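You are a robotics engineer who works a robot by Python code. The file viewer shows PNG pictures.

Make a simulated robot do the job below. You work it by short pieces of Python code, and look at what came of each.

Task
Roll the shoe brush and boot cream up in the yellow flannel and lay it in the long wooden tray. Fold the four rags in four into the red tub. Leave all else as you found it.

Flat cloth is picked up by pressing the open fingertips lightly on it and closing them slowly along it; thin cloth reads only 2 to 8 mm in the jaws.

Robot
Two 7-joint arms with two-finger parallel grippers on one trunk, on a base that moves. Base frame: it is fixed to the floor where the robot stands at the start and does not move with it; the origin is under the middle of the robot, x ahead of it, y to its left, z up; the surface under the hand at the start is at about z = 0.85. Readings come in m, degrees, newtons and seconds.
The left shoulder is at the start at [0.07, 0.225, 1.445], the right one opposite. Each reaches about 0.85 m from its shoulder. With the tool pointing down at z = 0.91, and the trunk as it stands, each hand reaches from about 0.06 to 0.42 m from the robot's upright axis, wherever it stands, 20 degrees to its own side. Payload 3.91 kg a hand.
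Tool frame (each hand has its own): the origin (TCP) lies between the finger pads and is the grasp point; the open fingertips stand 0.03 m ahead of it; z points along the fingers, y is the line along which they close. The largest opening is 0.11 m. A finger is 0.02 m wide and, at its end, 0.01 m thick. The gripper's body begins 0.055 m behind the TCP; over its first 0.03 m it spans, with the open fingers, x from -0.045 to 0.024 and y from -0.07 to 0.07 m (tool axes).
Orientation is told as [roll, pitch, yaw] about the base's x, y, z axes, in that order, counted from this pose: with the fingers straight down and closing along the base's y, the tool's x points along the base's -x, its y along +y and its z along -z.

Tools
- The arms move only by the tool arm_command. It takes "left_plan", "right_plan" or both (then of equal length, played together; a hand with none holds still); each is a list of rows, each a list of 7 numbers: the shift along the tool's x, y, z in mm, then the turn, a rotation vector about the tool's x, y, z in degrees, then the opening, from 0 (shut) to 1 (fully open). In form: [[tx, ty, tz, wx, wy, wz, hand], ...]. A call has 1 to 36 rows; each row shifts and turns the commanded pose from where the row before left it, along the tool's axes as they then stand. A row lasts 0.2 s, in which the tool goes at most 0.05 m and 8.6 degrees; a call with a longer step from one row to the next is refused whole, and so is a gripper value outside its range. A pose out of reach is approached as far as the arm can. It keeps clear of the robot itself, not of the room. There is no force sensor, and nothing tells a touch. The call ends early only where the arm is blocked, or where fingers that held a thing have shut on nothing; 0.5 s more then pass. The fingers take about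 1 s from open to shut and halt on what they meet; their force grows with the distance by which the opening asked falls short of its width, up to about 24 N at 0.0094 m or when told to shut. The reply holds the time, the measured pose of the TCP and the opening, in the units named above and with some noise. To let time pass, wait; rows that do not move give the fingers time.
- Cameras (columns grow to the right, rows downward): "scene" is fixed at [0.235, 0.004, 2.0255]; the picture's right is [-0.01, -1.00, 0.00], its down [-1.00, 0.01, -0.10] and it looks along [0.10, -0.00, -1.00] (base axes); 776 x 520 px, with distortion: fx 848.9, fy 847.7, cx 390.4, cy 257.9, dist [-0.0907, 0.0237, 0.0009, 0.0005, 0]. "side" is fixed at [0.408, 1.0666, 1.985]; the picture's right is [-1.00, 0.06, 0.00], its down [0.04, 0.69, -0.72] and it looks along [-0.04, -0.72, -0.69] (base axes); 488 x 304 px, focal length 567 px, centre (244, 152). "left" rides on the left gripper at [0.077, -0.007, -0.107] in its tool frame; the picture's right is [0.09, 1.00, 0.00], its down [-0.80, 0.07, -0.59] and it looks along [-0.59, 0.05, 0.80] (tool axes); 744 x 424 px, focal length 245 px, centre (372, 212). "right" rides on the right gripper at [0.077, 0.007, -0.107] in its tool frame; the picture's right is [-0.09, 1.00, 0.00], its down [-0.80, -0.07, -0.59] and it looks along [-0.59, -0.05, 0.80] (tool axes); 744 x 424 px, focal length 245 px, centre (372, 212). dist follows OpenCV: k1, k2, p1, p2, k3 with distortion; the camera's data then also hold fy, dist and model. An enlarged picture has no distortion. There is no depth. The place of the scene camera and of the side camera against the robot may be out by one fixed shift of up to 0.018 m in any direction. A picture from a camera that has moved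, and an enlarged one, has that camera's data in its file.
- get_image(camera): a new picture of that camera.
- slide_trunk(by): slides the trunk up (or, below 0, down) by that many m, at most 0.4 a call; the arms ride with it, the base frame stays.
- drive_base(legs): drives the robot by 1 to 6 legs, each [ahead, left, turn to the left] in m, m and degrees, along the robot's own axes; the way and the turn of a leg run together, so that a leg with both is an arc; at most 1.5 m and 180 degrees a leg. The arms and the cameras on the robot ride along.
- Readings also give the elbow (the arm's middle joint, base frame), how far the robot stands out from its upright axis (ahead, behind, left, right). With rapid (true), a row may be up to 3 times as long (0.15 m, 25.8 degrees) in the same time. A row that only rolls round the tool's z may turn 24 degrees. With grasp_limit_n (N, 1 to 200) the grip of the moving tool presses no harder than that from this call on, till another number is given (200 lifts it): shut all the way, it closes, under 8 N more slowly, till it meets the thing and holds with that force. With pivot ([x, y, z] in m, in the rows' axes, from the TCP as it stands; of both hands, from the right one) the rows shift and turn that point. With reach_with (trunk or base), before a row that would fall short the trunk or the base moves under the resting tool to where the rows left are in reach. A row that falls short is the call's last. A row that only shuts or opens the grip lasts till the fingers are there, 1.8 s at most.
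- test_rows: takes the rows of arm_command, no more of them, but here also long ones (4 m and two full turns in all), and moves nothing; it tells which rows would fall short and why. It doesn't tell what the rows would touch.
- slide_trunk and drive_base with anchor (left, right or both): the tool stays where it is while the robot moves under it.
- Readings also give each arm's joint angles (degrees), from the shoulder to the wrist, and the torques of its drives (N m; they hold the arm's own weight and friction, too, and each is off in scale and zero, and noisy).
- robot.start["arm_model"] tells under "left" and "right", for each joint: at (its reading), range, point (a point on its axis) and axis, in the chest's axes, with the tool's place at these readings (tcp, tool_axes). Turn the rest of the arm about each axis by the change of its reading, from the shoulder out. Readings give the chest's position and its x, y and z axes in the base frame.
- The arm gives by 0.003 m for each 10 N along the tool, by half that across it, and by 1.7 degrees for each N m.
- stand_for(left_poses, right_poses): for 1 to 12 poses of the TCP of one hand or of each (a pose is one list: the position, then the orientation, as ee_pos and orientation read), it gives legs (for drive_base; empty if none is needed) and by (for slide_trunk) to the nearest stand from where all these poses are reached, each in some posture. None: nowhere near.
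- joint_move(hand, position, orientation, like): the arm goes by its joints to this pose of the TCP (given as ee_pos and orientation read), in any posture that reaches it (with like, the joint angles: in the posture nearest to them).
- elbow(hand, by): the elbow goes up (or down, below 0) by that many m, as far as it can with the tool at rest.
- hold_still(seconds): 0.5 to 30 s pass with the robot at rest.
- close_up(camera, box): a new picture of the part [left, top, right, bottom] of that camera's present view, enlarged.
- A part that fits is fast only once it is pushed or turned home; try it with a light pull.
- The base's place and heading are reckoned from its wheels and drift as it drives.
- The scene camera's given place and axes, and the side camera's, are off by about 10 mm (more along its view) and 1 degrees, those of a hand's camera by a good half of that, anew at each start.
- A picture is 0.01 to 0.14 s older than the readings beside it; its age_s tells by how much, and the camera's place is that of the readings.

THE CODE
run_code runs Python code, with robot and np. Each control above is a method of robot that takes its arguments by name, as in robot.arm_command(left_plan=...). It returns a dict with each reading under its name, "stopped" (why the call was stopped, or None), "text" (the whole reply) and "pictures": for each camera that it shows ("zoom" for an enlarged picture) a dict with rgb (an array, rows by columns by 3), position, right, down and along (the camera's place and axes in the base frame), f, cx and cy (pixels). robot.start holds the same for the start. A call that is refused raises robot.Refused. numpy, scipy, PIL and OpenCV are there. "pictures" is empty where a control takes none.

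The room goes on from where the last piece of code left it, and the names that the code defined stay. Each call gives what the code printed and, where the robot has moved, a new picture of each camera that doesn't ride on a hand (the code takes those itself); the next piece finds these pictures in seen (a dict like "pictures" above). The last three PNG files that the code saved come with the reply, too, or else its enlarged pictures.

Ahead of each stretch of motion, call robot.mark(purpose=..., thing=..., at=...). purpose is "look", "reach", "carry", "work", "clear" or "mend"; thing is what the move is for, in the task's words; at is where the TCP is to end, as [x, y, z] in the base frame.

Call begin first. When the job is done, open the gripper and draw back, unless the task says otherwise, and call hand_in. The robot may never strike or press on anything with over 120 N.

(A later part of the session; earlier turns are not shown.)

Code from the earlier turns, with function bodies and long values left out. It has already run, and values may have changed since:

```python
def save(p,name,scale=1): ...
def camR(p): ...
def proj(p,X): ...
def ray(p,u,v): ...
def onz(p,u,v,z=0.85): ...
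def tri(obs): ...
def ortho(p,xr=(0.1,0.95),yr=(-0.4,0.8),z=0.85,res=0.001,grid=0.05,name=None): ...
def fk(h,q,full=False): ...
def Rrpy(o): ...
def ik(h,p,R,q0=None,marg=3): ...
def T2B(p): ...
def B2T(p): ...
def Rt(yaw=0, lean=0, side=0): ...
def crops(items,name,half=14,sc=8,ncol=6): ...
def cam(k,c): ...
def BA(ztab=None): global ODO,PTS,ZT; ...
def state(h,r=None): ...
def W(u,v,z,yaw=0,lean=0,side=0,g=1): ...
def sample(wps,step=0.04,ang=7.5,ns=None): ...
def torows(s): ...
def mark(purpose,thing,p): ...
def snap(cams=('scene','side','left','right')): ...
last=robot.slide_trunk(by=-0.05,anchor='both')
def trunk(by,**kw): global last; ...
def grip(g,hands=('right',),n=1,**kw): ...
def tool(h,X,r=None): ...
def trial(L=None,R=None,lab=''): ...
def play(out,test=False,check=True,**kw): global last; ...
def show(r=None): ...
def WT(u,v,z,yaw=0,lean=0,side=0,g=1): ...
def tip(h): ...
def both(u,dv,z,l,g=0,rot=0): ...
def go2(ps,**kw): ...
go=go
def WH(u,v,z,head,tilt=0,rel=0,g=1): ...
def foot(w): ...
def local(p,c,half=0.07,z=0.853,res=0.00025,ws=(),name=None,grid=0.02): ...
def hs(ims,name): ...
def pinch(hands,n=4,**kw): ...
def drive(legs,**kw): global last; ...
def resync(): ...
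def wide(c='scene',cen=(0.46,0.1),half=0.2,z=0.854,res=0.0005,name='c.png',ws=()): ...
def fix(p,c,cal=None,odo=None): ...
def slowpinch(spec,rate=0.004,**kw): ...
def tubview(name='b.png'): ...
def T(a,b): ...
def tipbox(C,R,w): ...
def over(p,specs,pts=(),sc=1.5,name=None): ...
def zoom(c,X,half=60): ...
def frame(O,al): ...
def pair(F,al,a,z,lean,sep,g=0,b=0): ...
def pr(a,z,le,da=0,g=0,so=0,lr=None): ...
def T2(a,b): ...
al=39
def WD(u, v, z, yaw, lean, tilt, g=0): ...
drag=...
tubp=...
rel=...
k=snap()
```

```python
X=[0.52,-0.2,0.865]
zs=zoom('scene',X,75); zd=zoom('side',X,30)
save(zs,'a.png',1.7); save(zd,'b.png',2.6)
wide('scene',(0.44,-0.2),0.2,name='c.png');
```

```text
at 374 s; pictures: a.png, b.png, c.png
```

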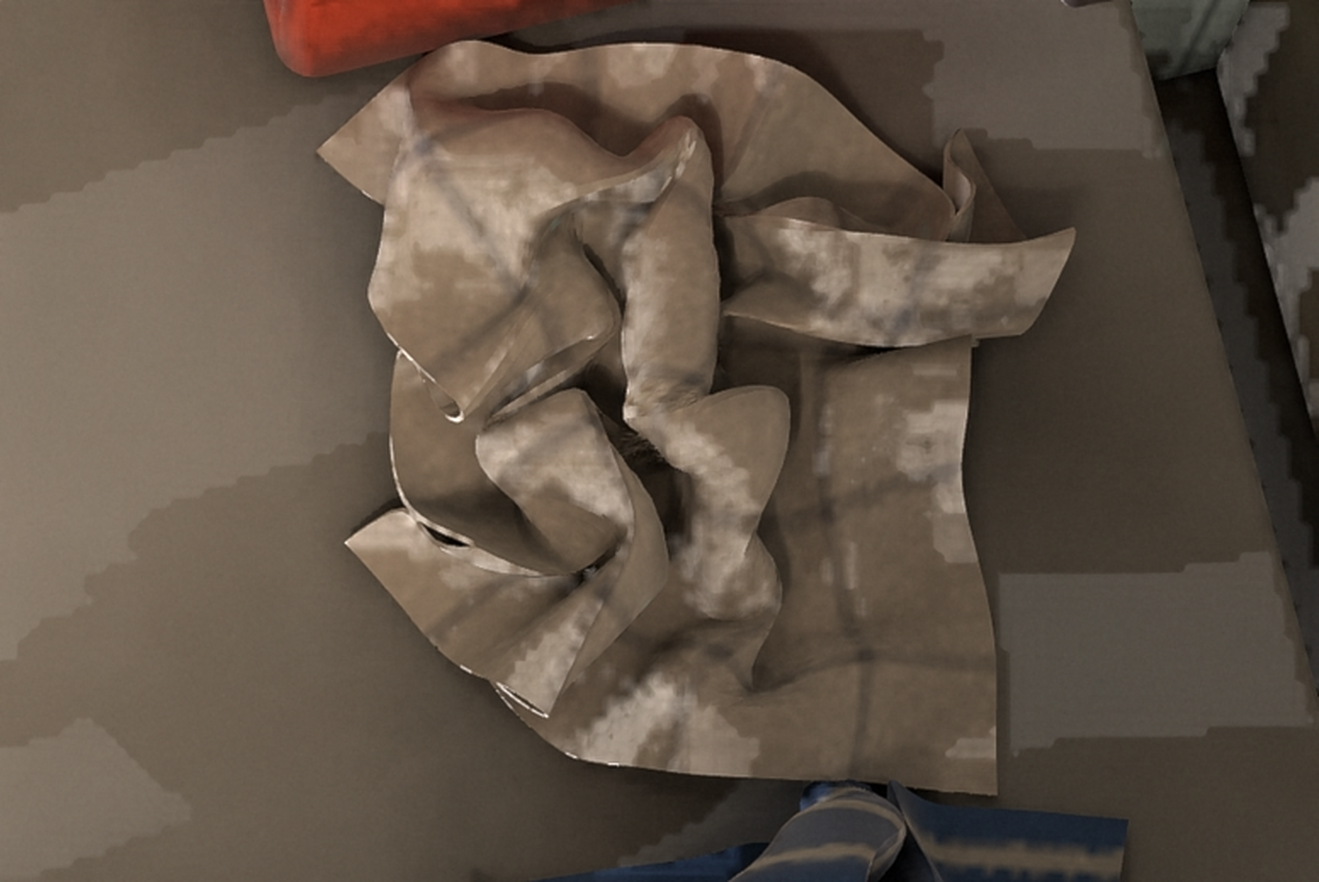

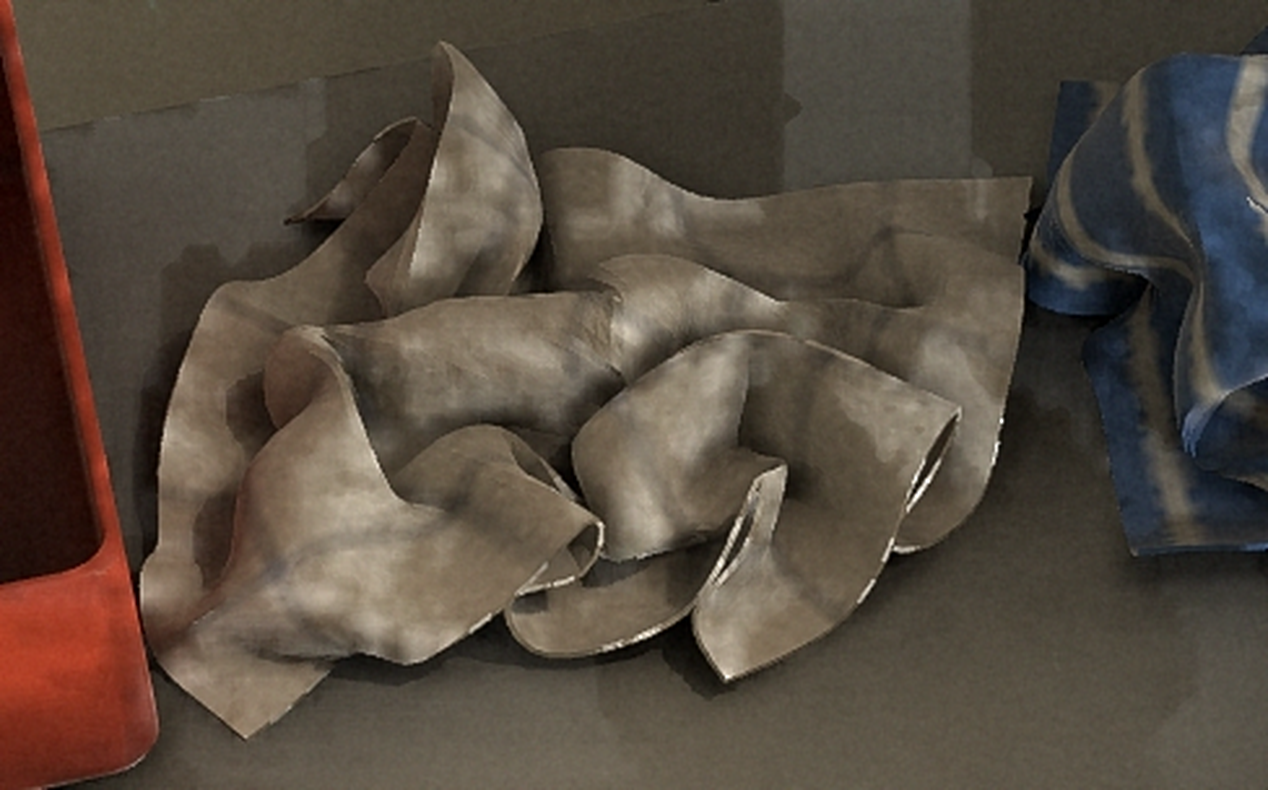

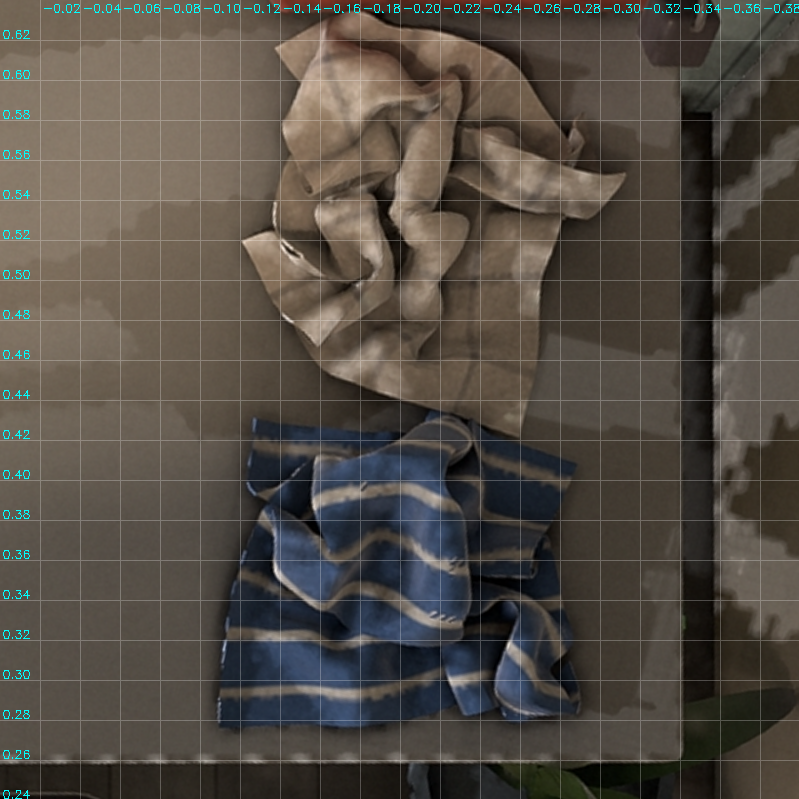

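```python
def T3(a,b): return tri([(zs,a[0]/1.7,a[1]/1.7),(zd,b[0]/2.6,b[1]/2.6)])
for n,a,b in [('NL',(346,542),(727,681)),('e1',(403,510),(695,612)),('e1top',(465,543),(780,465)),('e2',(440,650),(835,632)),('e2b',(480,678),(880,568)),('fold',(548,714),(958,410)),('FL',(318,152),(246,738)),('NR',(997,794),(1031,178)),('FR',(958,130),(285,222)),('lip',(392,450),(600,652))]:
    X,e=T3(a,b); print(n,np.round(X,4),e)
```

```text
NL [ 0.5178 -0.1211  0.8561] [0.0007, 0.0007]
e1 [ 0.5208 -0.136   0.8628] [0.0005, 0.0005]
e1top [ 0.5005 -0.1451  0.8923] [0.0024, 0.0024]
e2 [ 0.4905 -0.1384  0.8451] [0.0009, 0.0009]
e2b [ 0.4791 -0.1452  0.8546] [0.0005, 0.0005]
fold [ 0.459  -0.1555  0.8866] [0.0007, 0.0007]
FL [ 0.616  -0.138   0.8507] [0.0004, 0.0004]
NR [ 0.4213 -0.2599  0.8508] [0.0007, 0.0007]
FR [ 0.5839 -0.2918  0.8511] [0.0004, 0.0004]
lip [ 0.5398 -0.1382  0.8534] [0.0011, 0.0011]
at 374 s; pictures: none, as the robot has not moved
```

```python
for j in robot.start['arm_model']['left'].items() if isinstance(robot.start['arm_model']['left'],dict) else []:
    print(j)
for nm,tg in [('beige',(0.513,-0.129,0.8505,-105)),('blue',(0.415,-0.137,0.852,-135))]:
    for tilt in (0,10,20):
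        w=WH(tg[0],tg[1],tg[2],tg[3],tilt,0,0.3)
        m=WH(0.5,0.08,0.95,-80,tilt,0,0.3)
        print(nm,tilt,end=' '); go(L=[m,w],test=True,step=0.05)
```

```text
('at', [21.62, 0.92, 2.19, 74.53, -0.06, -96.07, -2.52])
('range', [[-66.0, 170.0], [-23.0, 147.0], [-147.0, 147.0], [2.0, 144.0], [-84.0, 84.0], [-115.0, 115.0], [-172.0, 172.0]])
('point', [[0.0652, 0.1548, 0.0004], [0.0652, 0.2248, 0.0004], [0.0987, 0.2262, -0.0831], [0.1952, 0.2304, -0.2706], [0.4804, 0.2422, -0.2589], [0.5549, 0.2452, -0.2506], [0.5552, 0.2452, -0.3056]])
('axis', [[0.0, -1.0, -0.0002], [0.9284, -0.0001, 0.3716], [-0.3716, -0.0162, 0.9283], [0.0414, -0.9991, -0.0009], [-0.1107, -0.0055, 0.9938], [0.0403, -0.9992, -0.001], [-0.005, -0.0012, 1.0]])
('slides', [False, False, False, False, False, False, False])
('tcp', [0.5559, 0.2454, -0.4406])
('tool_axes', [[-1.0, 0.0037, -0.005], [0.0037, 1.0, 0.0012], [0.005, 0.0012, -1.0]])
beige 0 11 rows: left hand would fall short: row 10, 11 (row 10: the arm would meet the robot's body; short by 0.019 m and 2.0 degrees; no clear posture reaches the last pose from here; it does with the base 0.0 m ahead and -0.1 to the left; it does with the tool turned by [-1.0, -15.0, 0.0] degrees about the base axes; with reach_with the robot looks for a place from which the rows are in reach)
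beige 10 11 rows: left hand would fall short: row 11 (row 11: the arm would meet the robot's body; short by 0.015 m and 2.0 degrees; the last pose is in reach with the trunk moved by -0.05 m; with reach_with the robot looks for a place from which the rows are in reach)
beige 20 11 rows: every row is in reach
blue 0 14 rows: left hand would fall short: row 14 (row 14: the arm would meet the robot's body; short by 0.031 m and 7.0 degrees; the last pose is in reach with the trunk moved by -0.05 m; with reach_with the robot looks for a place from which the rows are in reach)
blue 10 14 rows: every row is in reach
blue 20 15 rows: every row is in reach
at 374 s; pictures: scene, side
```

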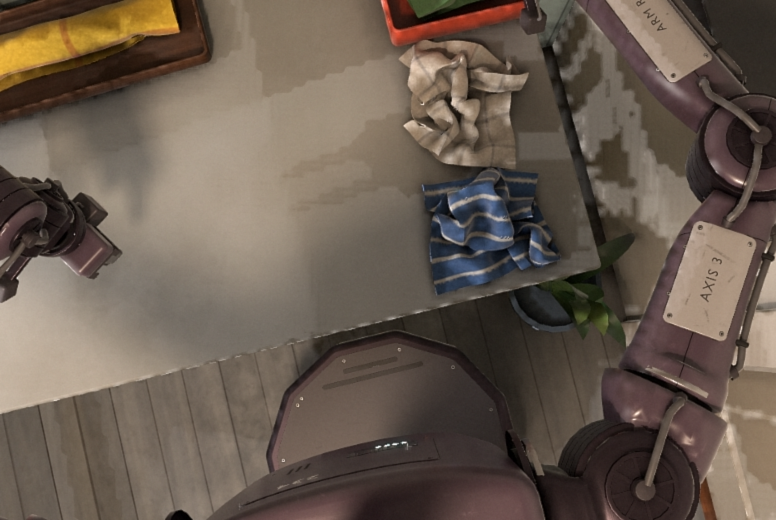

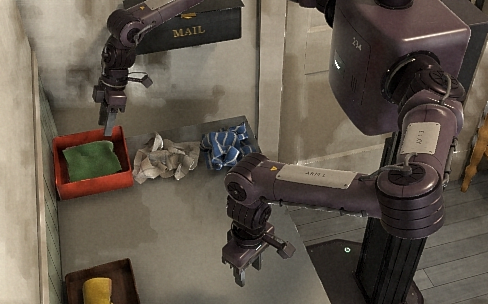

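```python
import io,contextlib
def ok(L=None,R=None,**kw):
    with contextlib.redirect_stdout(io.StringIO()) as f: r=go(L=L,R=R,test=True,step=0.05,ang=8.5,**kw)
    return r
for hd_ in (-85,-95,-105,-115):
    res=[]
    for tilt in (6,9,12,15,18):
        w=WH(0.511,-0.128,0.852,hd_,tilt,0,0.36); m=WH(0.5,0.05,0.93,-85,tilt,0,0.36)
        res.append((tilt,ok(L=[m,WH(0.511,-0.122,0.875,hd_,tilt,0,0.36),w])))
    print(hd_,res)
```

```text
-85 [(6, False), (9, False), (12, True), (15, True), (18, True)]
-95 [(6, False), (9, False), (12, True), (15, True), (18, True)]
-105 [(6, False), (9, False), (12, False), (15, True), (18, True)]
-115 [(6, False), (9, False), (12, False), (15, False), (18, True)]
at 374 s; pictures: scene, side
```

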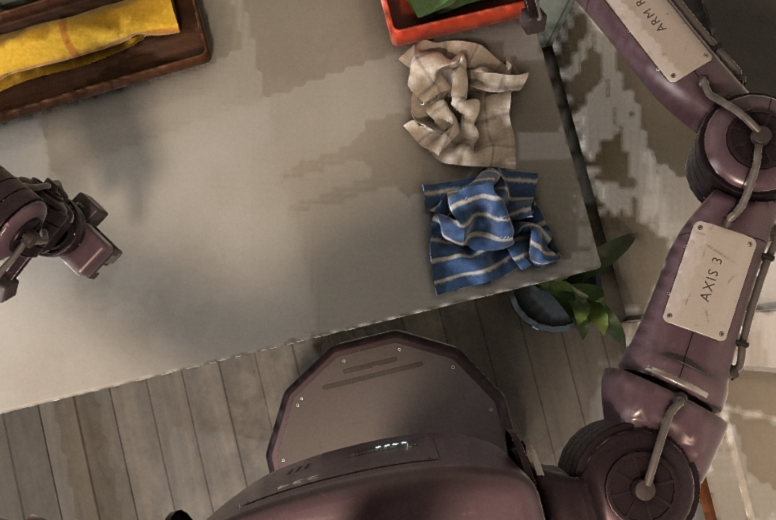

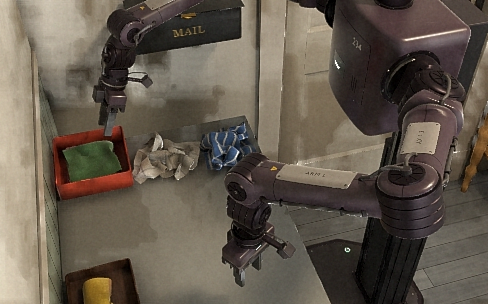

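```python
N=np.array([0.511,-0.128])
mark('reach','beige rag',[*N,0.90])
Lp=[WH(0.49,0.07,0.945,-85,12,0,0.36),WH(0.512,-0.118,0.885,-95,13,0,0.36)]
Rp=[WT(0.70,-0.22,0.98,45,21,3,0.45),WT(0.71,-0.18,0.99,85,21,0,0.5)]
go(L=Lp,R=Rp)
print(B2T(last['right_elbow']))
k=snap()
R_=Rt(*WH(0,0,0,-95,13)[3:6])
zl=zoom('left',[*N,0.86],45); over(zl,[([*N,0.8525],R_,0.039)],[(0.5178,-0.1211,0.857),(0.5208,-0.136,0.864)],name='a.png');
save(zoom('right',[*N,0.86],40),'b.png',1.5)
```

```text
l [ 0.5134 -0.1099  0.9138] [-94.9  -1.1 -13.1] w 0.0406 err [ 0.8  1.4 -0.4] q [86, -12, -117, 52, -54, 18, 66] tq [18.79, -1.29, 6.32, -1.34]
r [ 0.698  -0.1802  1.0181] [84.9 21.  -0.2] w 0.0554 err [-1.2 -0.2  0.1] q [99, 22, -120, 59, -54, 7, 47] tq [24.6, -0.41, 6.29, -2.92]
t 377.6 chest z 1.3098 
[ 0.34623846 -0.29504056  1.345     ]
snap 68
at 378 s; pictures: scene, side, a.png, b.png
```

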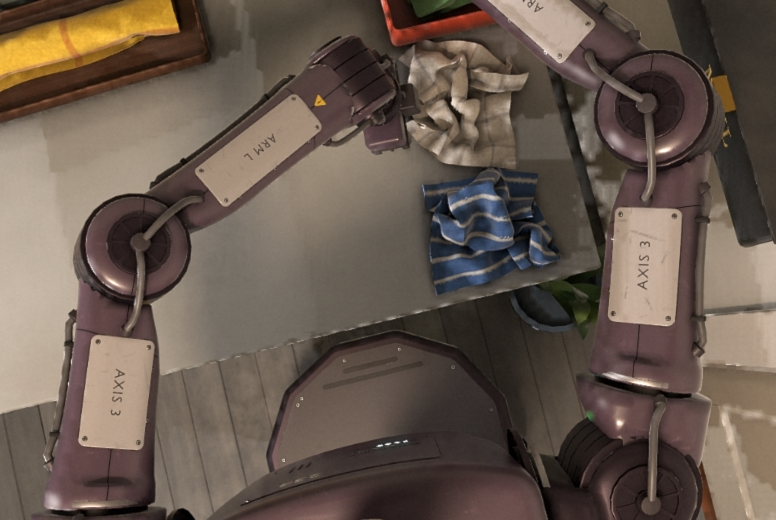

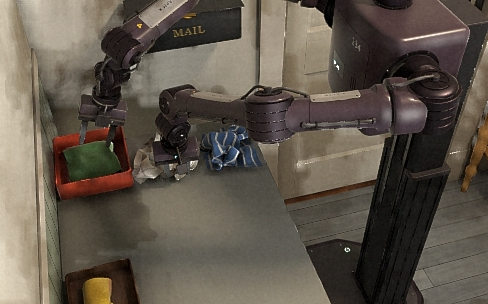

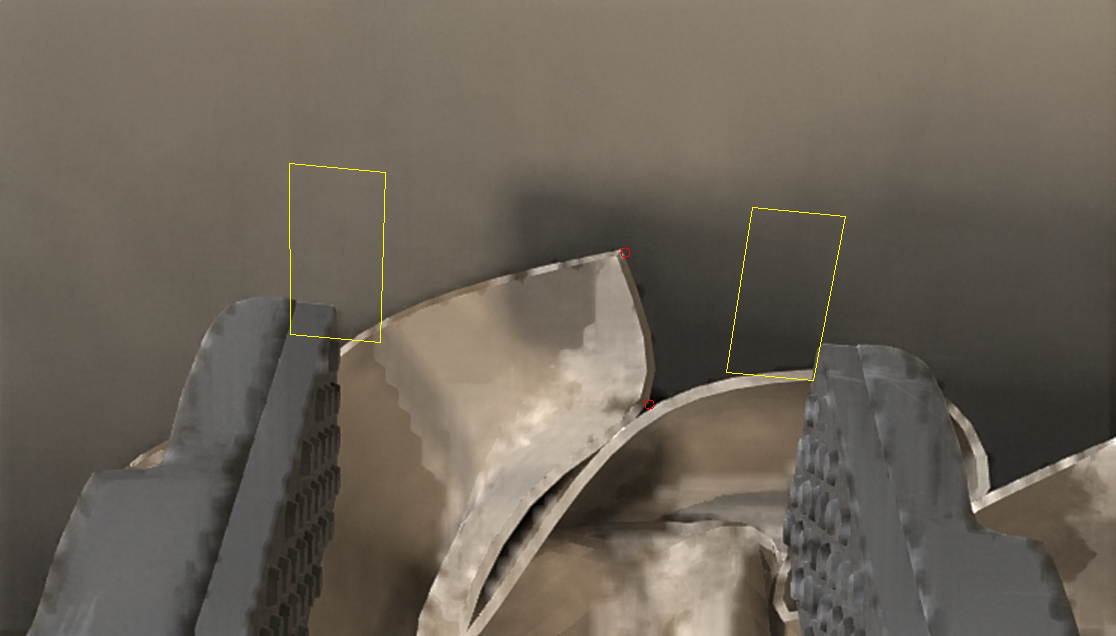

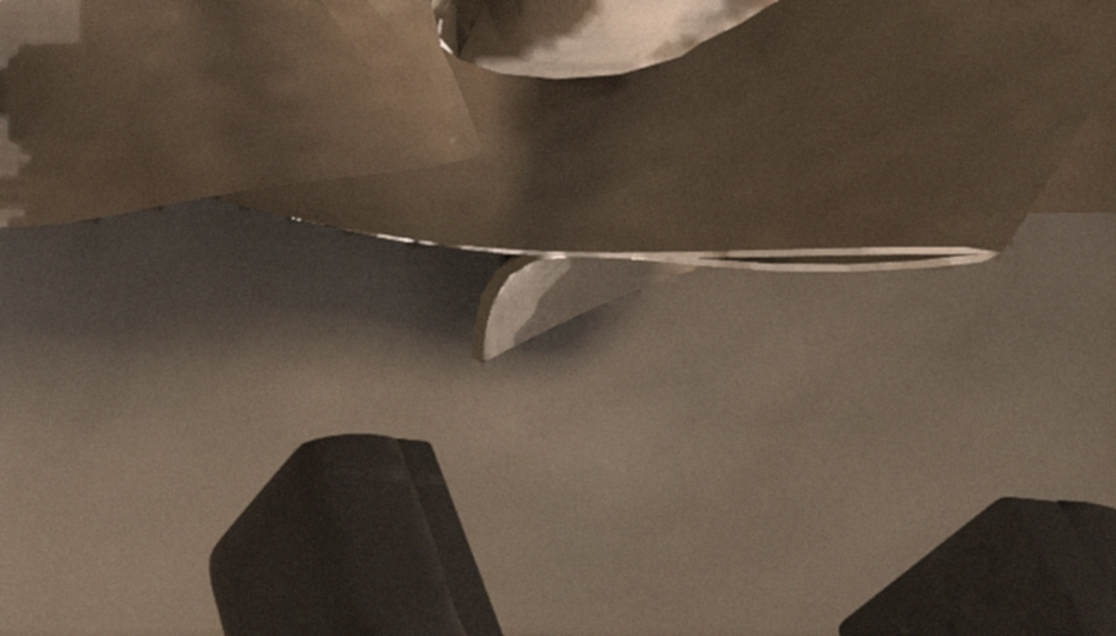

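```python
N=np.array([0.5095,-0.1285])
go(L=[WH(0.5095,-0.124,0.866,-95,13,0,0.39),WH(*N,0.8525,-95,13,0,0.39)],step=[0.012,0.007])
pinch(['left'],n=2)
zl=zoom('left',[*N,0.86],55); save(zl,'a.png',1.5)
save(zoom('right',[*N,0.86],40),'b.png',1.5)
```

```text
l [ 0.5108 -0.1207  0.8815] [-95.   -1.3 -12.9] w 0.0406 err [ 0.7  1.1 -0.2] q [81, -17, -120, 44, -52, 19, 64] tq [17.71, -2.33, 5.09, -1.13]
r [ 0.6989 -0.1799  1.018 ] [85.  21.  -0.1] w 0.0554 err [-0.3  0.1 -0. ] q [99, 22, -120, 58, -54, 7, 47] tq [25.07, 0.01, 6.16, -2.8]
t 379.6 chest z 1.3098 
l [ 0.5112 -0.1209  0.8816] [-95.1  -1.2 -12.8] w 0.0027 err [ 1.1  0.9 -0.1] q [81, -17, -120, 44, -52, 19, 64] tq [18.16, -1.78, 5.18, -0.97]
r [ 0.6989 -0.1799  1.018 ] [85.  21.  -0.1] w 0.0554 err [-0.3  0.1 -0. ] q [99, 22, -120, 58, -54, 7, 47] tq [25.18, -0.06, 6.15, -2.81]
t 385.4 chest z 1.3098
at 385 s; pictures: scene, side, a.png, b.png
```

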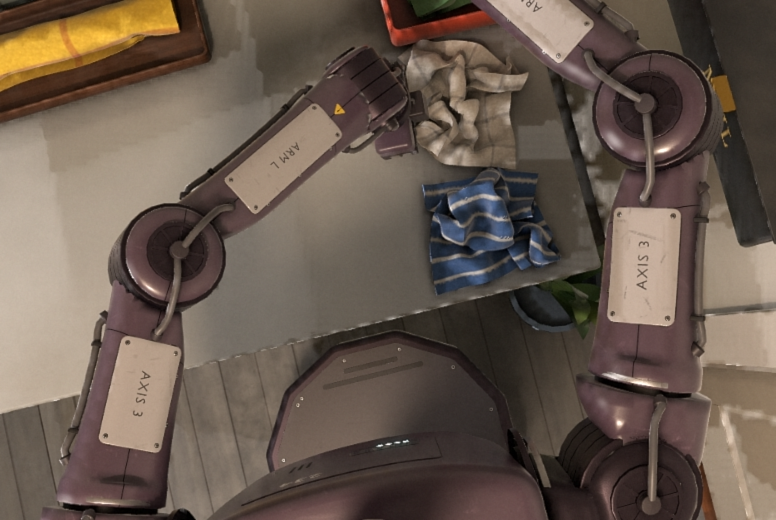

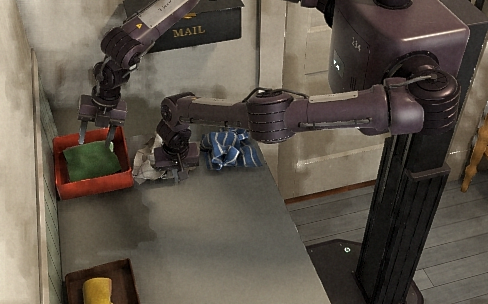

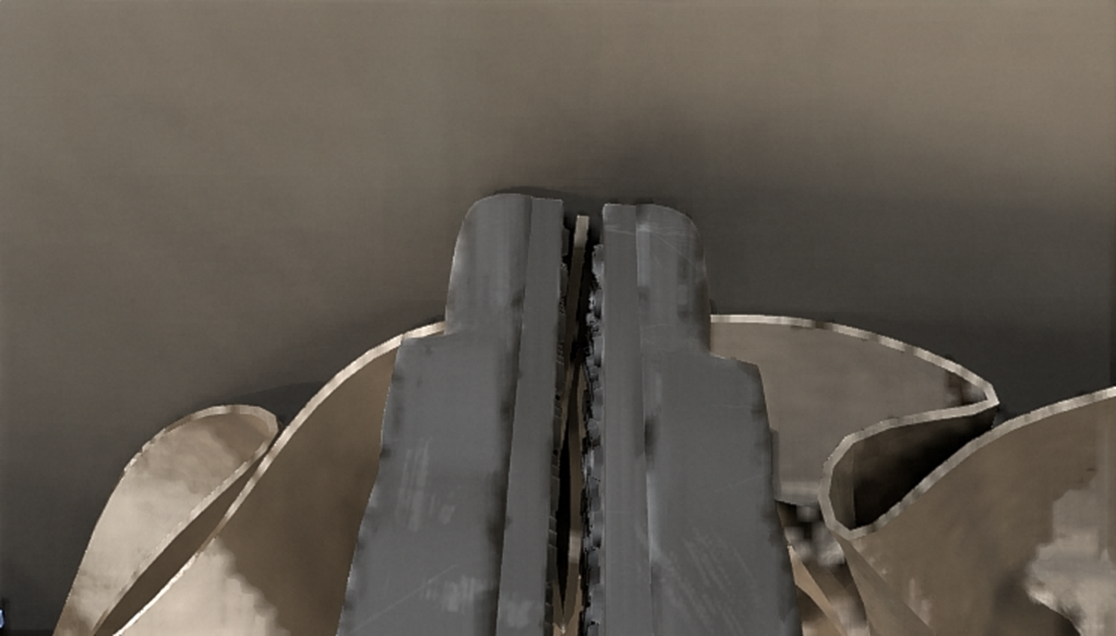

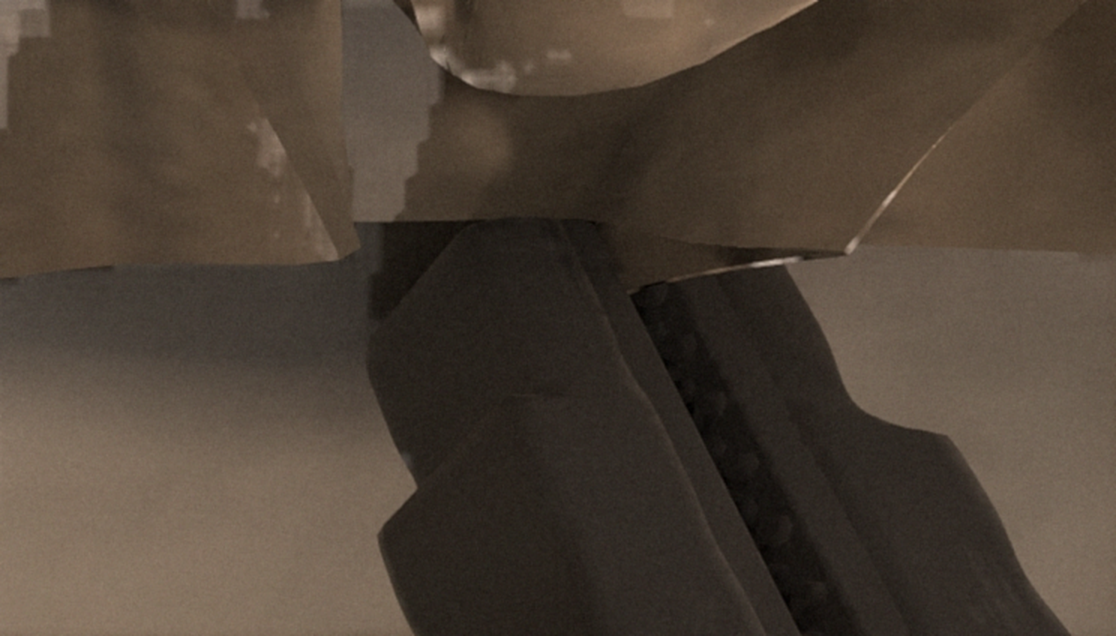

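```python
mark('work','beige rag',[0.50,0.19,0.96])
go(L=[WH(0.516,-0.095,0.89,-93,15,0,0),WH(0.52,0.02,0.925,-88,18,0,0),WH(0.50,0.175,0.935,-80,18,0,0)],step=0.025)
k=snap()
wide('scene',(0.50,0.0),0.2,name='a.png'); wide('side',(0.5,0.0),0.2,name='b.png');
```

```text
l [0.498  0.1862 0.963 ] [-80.7   3.1 -17.6] w 0.0027 err [-0.4  2.1 -0.5] q [96, 46, -116, 98, -52, 9, 63] tq [16.16, -0.94, 8.38, 0.1]
r [ 0.6985 -0.1789  1.0183] [84.9 21.  -0.2] w 0.0554 err [-0.7  1.1  0.3] q [99, 22, -120, 58, -54, 7, 47] tq [25.05, -0.37, 6.26, -3.1]
t 389.6 chest z 1.31 
snap 69
at 390 s; pictures: scene, side, a.png, b.png
```

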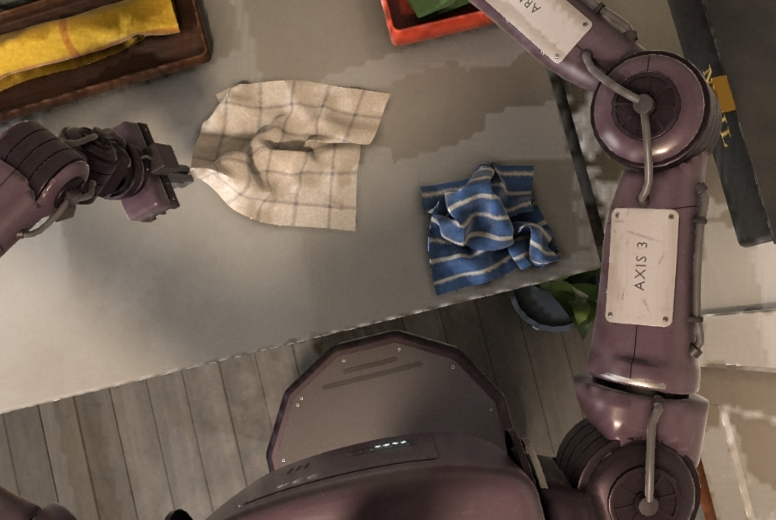

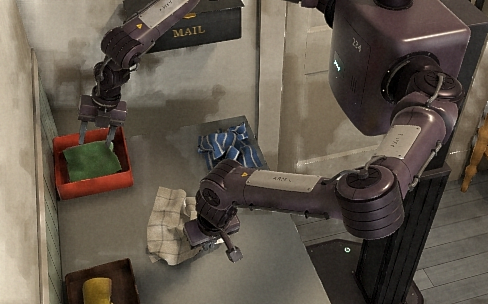

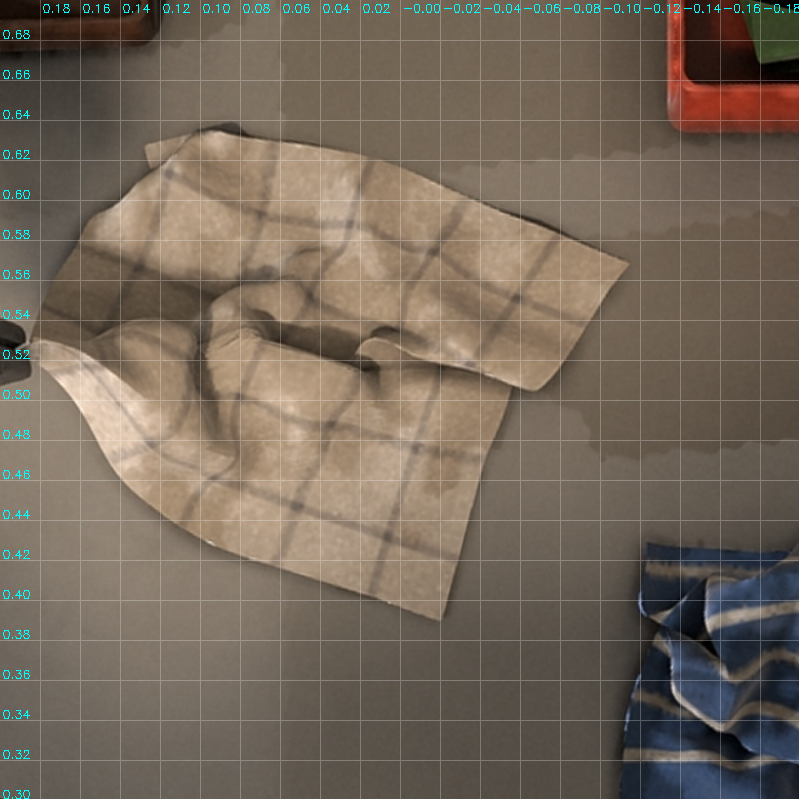

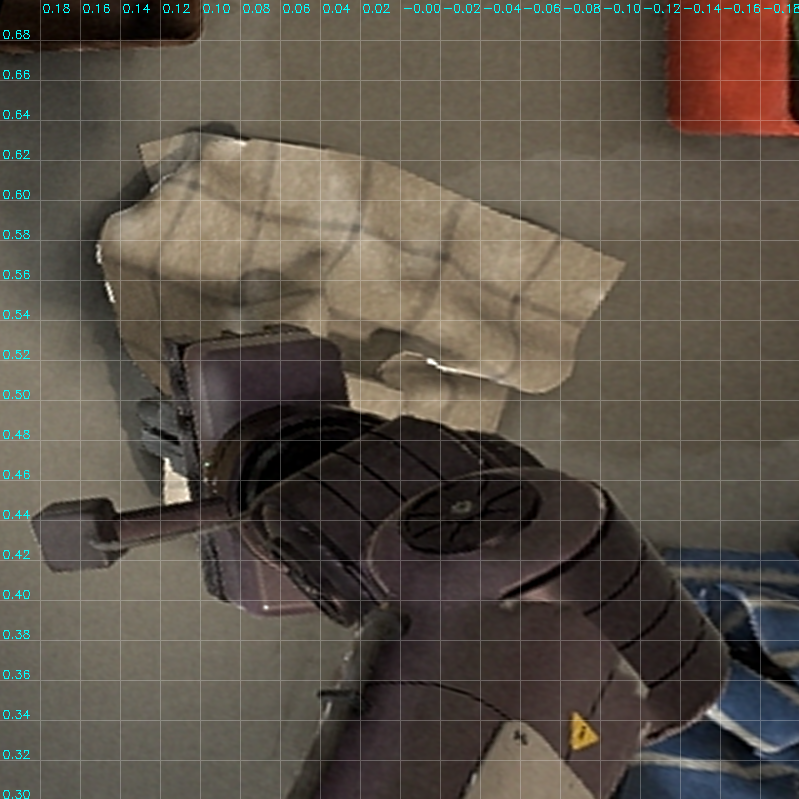

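```python
mark('work','beige rag',[0.345,0.185,0.965])
Lp=[WH(0.43,0.19,0.942,-62,16,0,0),WH(0.345,0.18,0.94,-42,14,0,0)]
Rp=[WT(0.68,-0.12,0.985,115,18,3,0.5),WT(0.63,-0.06,0.975,150,12,5,0.5)]
go(L=Lp,R=Rp,step=0.022,ang=8.4)
print(B2T(last['right_elbow']))
k=snap()
wide('scene',(0.48,0.05),0.2,name='a.png'); wide('side',(0.48,0.05),0.2,name='b.png');
```

```text
l [0.3394 0.1858 0.9689] [-42.6  10.3  -9.4] w 0.0027 err [-0.2  1.  -0.2] q [96, 58, -116, 135, -60, -20, 119] tq [10.69, -1.04, 6.51, 2.32]
r [ 0.6231 -0.0632  1.0036] [150.   12.    4.9] w 0.0554 err [-0.7 -0.7 -0.6] q [105, 14, -128, 71, -51, 16, 3] tq [23.4, 1.58, 6.26, -3.52]
t 392.7 chest z 1.3074 
[ 0.3516429  -0.25319809  1.373     ]
snap 70
at 393 s; pictures: scene, side, a.png, b.png
```

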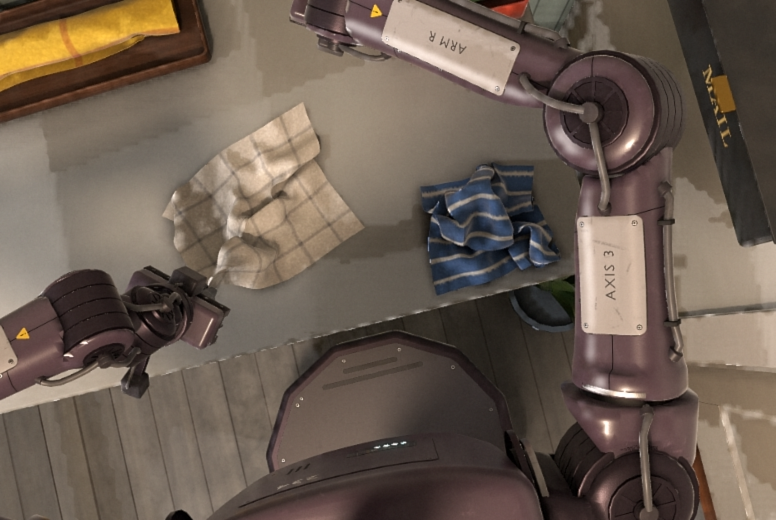

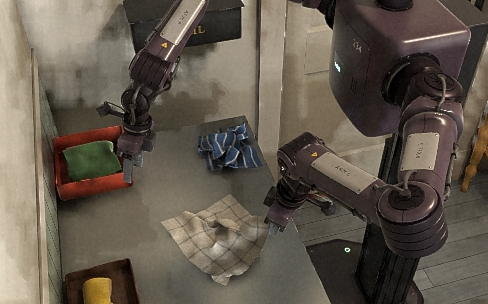

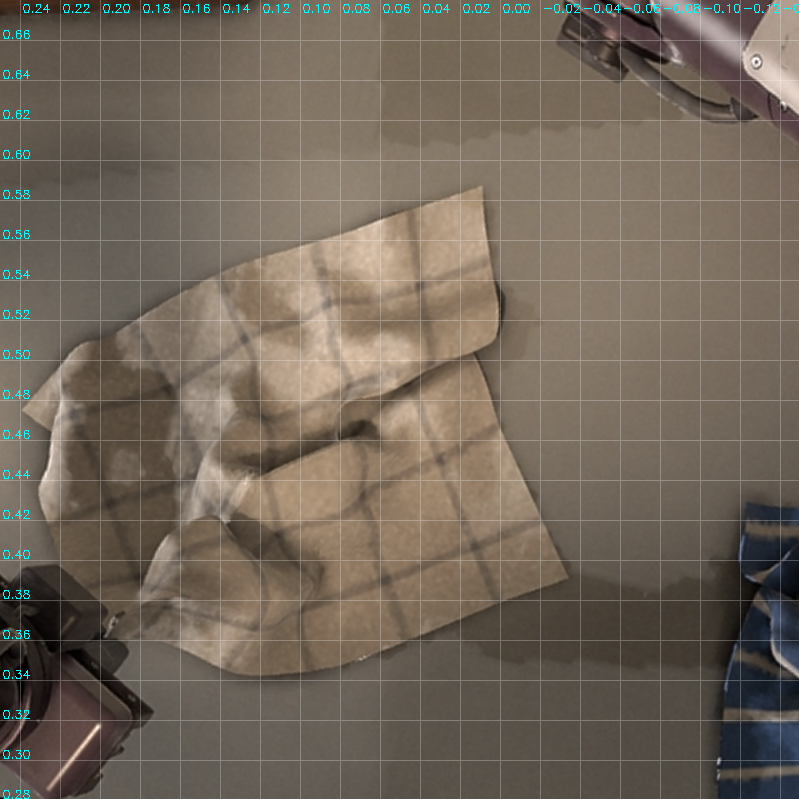

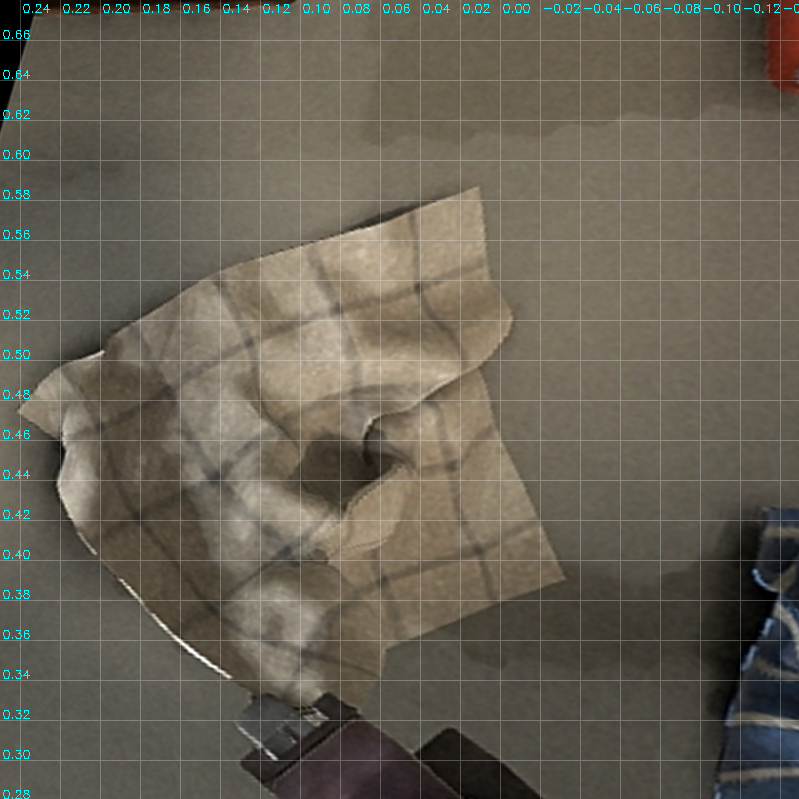

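```python
def cen(D,hd,d=0.018): return np.array(D)+d*np.array([np.cos(np.radians(hd)),np.sin(np.radians(hd))])
cL=cen((0.475,0.24),-87,0.010); cR=cen((0.587,0.010),147,0.015)
mark('reach','beige rag',[*cL,0.90])
Lp=[WH(0.33,0.175,0.885,-42,16,0,0),WH(0.328,0.176,0.885,-42,16,0,0.3),WH(0.335,0.205,0.925,-52,12,0,0.38),WT(0.43,0.24,0.925,-76,3,0,0.42),WT(cL[0],cL[1]+0.004,0.88,-87,0,0,0.42)]
Rp=[WT(0.61,-0.03,0.95,149,8,3,0.5),WT(0.603,-0.018,0.94,148,6,2,0.5),WT(0.59,0.0,0.92,147,3,1,0.5),WT(0.578,0.012,0.895,147,1,0,0.5),WT(*cR,0.875,147,0,0,0.5)]
go(L=Lp,R=Rp,step=[0.025,0.012,0.028,0.035,0.025])
k=snap()
a=local(cam(k,'left'),cL,half=0.06,ws=[WT(*cL,0.8502,-87,0,g=0.42)]); b=local(cam(k,'right'),cR,half=0.06,ws=[WT(*cR,0.8502,147,0,g=0.5)])
hs([a,b],'a.png'); save(zoom('left',[*cL,0.855],55),'b.png',1.4)
```

```text
l [0.4753 0.2348 0.9089] [-86.7  -0.1  -0.1] w 0.046 err [-0.2  0.8 -1.1] q [94, 39, -121, 94, -61, 0, 58] tq [17.27, 0.02, 7.58, 0.61]
r [0.5746 0.0175 0.9048] [147.1   0.1   0.1] w 0.0554 err [ 0.1 -0.6 -0.2] q [88, -6, -127, 48, -60, 22, 4] tq [24.05, 0.66, 5.05, -2.8]
t 396.0 chest z 1.3111 
snap 71
at 396 s; pictures: scene, side, a.png, b.png
```

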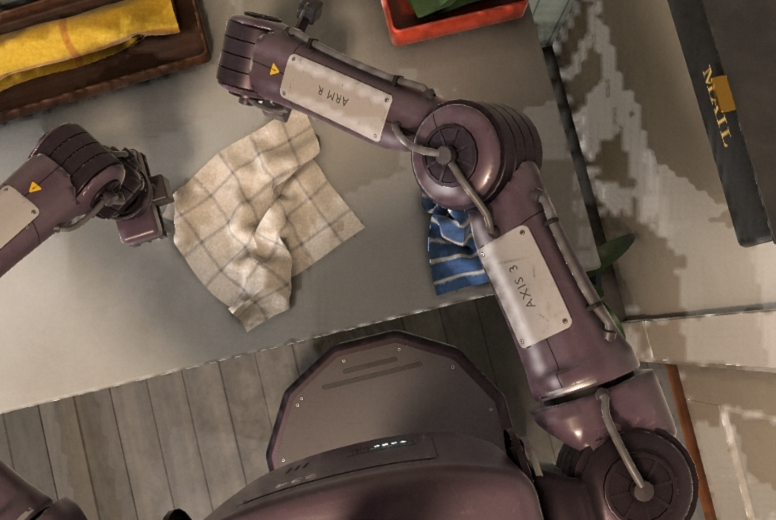

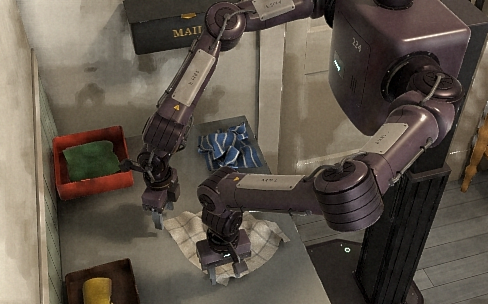

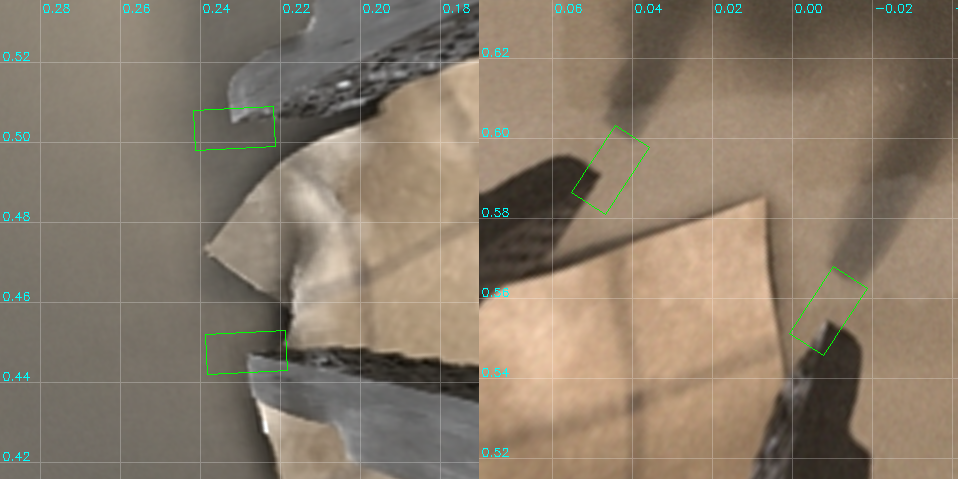

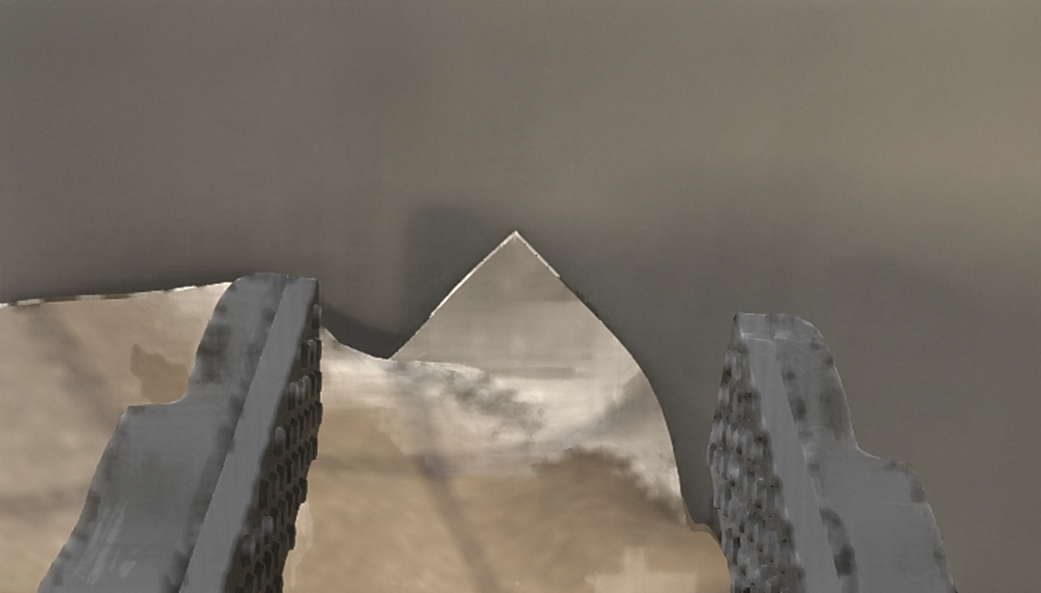

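```python
cL=np.array([0.4750,0.2315]); cR=np.array([0.5725,0.0165])
go(L=[WT(cL[0],cL[1]+0.006,0.857,-96,0,0,0.35),WT(*cL,0.8502,-96,0,0,0.35)],R=[WT(*cR,0.857,146,0,0,0.48),WT(*cR,0.8502,146,0,0,0.48)],step=[0.012,0.005])
pinch(['left','right'],n=2)
save(zoom('left',[*cL,0.855],55),'a.png',1.3); save(zoom('right',[*cR,0.855],55),'b.png',1.3)
```

```text
l [0.475 0.233 0.88 ] [-95.8  -0.2  -0.3] w 0.0378 err [ 0.   1.5 -0.2] q [91, 36, -123, 91, -57, 0, 49] tq [17.34, -0.48, 7.41, 0.43]
r [0.573  0.0162 0.88  ] [146.1  -0.   -0. ] w 0.0523 err [ 0.5 -0.3 -0.2] q [84, -7, -125, 43, -61, 19, 1] tq [22.95, -0.37, 4.27, -2.61]
t 397.2 chest z 1.3106 
l [0.4745 0.2334 0.8803] [-95.8   0.1  -0.3] w 0.0016 err [-0.5  1.9  0.1] q [91, 37, -123, 92, -57, 0, 49] tq [17.03, -0.28, 7.21, 0.5]
r [0.5727 0.016  0.88  ] [146.2   0.2  -0.4] w 0.0023 err [ 0.2 -0.5 -0.2] q [84, -7, -125, 43, -61, 19, 1] tq [23.31, -1.27, 4.48, -2.94]
t 399.7 chest z 1.3106
at 400 s; pictures: scene, side, a.png, b.png
```

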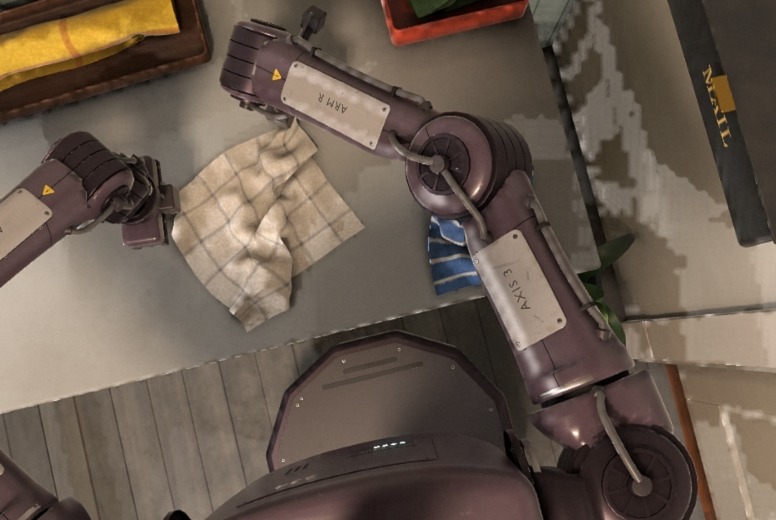

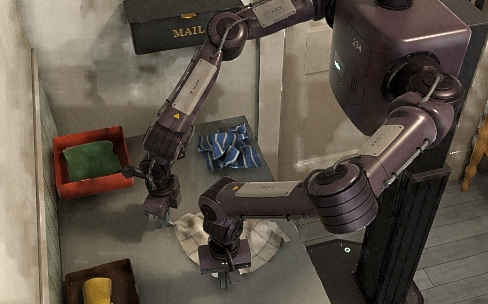

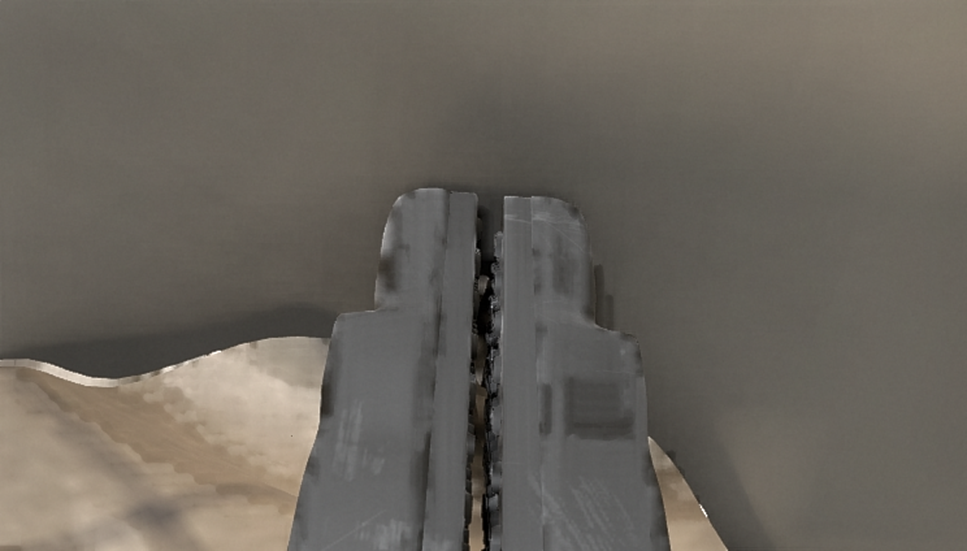

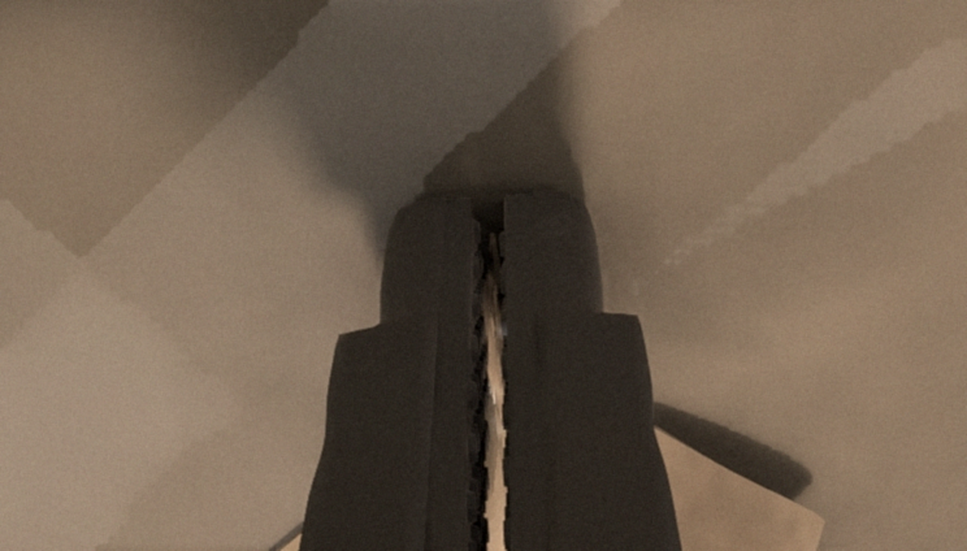

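```python
al=33; F=frame((0.578,0.152),al); sep=0.236
def pq(F,a,z,le,rl=105,sep=None,g=0,b=0,lr=None):
    s=sep or globals()['sep']
    return WH(*F(a,b+s/2),z,al,le,-rl,g), WH(*F(a,b-s/2),z,al,le if lr is None else lr,rl,g)
l1=(WT(0.477,0.2325,0.885,-96,0,0,0),WT(0.575,0.018,0.885,146,2,1,0))
mid=pq(F,-0.025,1.0,12,112,b=-0.005); hang=pq(F,0,1.135,25,105)
lay=[pq(F,a,z,le) for a,z,le in [(0.004,1.105,25),(-0.04,1.068,25),(-0.115,1.02,22),(-0.185,0.968,14),(-0.225,0.935,8)]]
fold=[pq(F,a,z,le,rl,lr=lr) for a,z,le,rl,lr in [(-0.14,0.93,0,115,0),(-0.07,0.90,0,128,4),(-0.03,0.86,0,135,8)]]
seq=[l1,mid,hang]+lay+fold
print(go(L=[x[0] for x in seq],R=[x[1] for x in seq],test=True,step=0.05,ang=8.5))
mark('work','beige rag',hang[1][:3])
go(L=[l1[0]],R=[l1[1]],step=0.012)
save(zoom('left',tip('left'),70),'a.png',1.3); save(zoom('side',[0.52,0.12,0.87],45),'b.png',2)
```

```text
24 rows: every row is in reach
True
l [0.4764 0.2343 0.9146] [-95.8   0.1  -0.3] w 0.0016 err [-0.6  1.8 -0.4] q [95, 38, -123, 95, -60, 2, 50] tq [16.61, -0.72, 7.5, 0.26]
r [0.5732 0.0167 0.9143] [146.1   1.8   0.9] w 0.0023 err [-0.7 -0.8 -0.7] q [88, -2, -121, 52, -62, 16, 4] tq [23.1, 0.81, 5.35, -2.24]
t 401.3 chest z 1.3115
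at 402 s; pictures: scene, side, a.png, b.png
```

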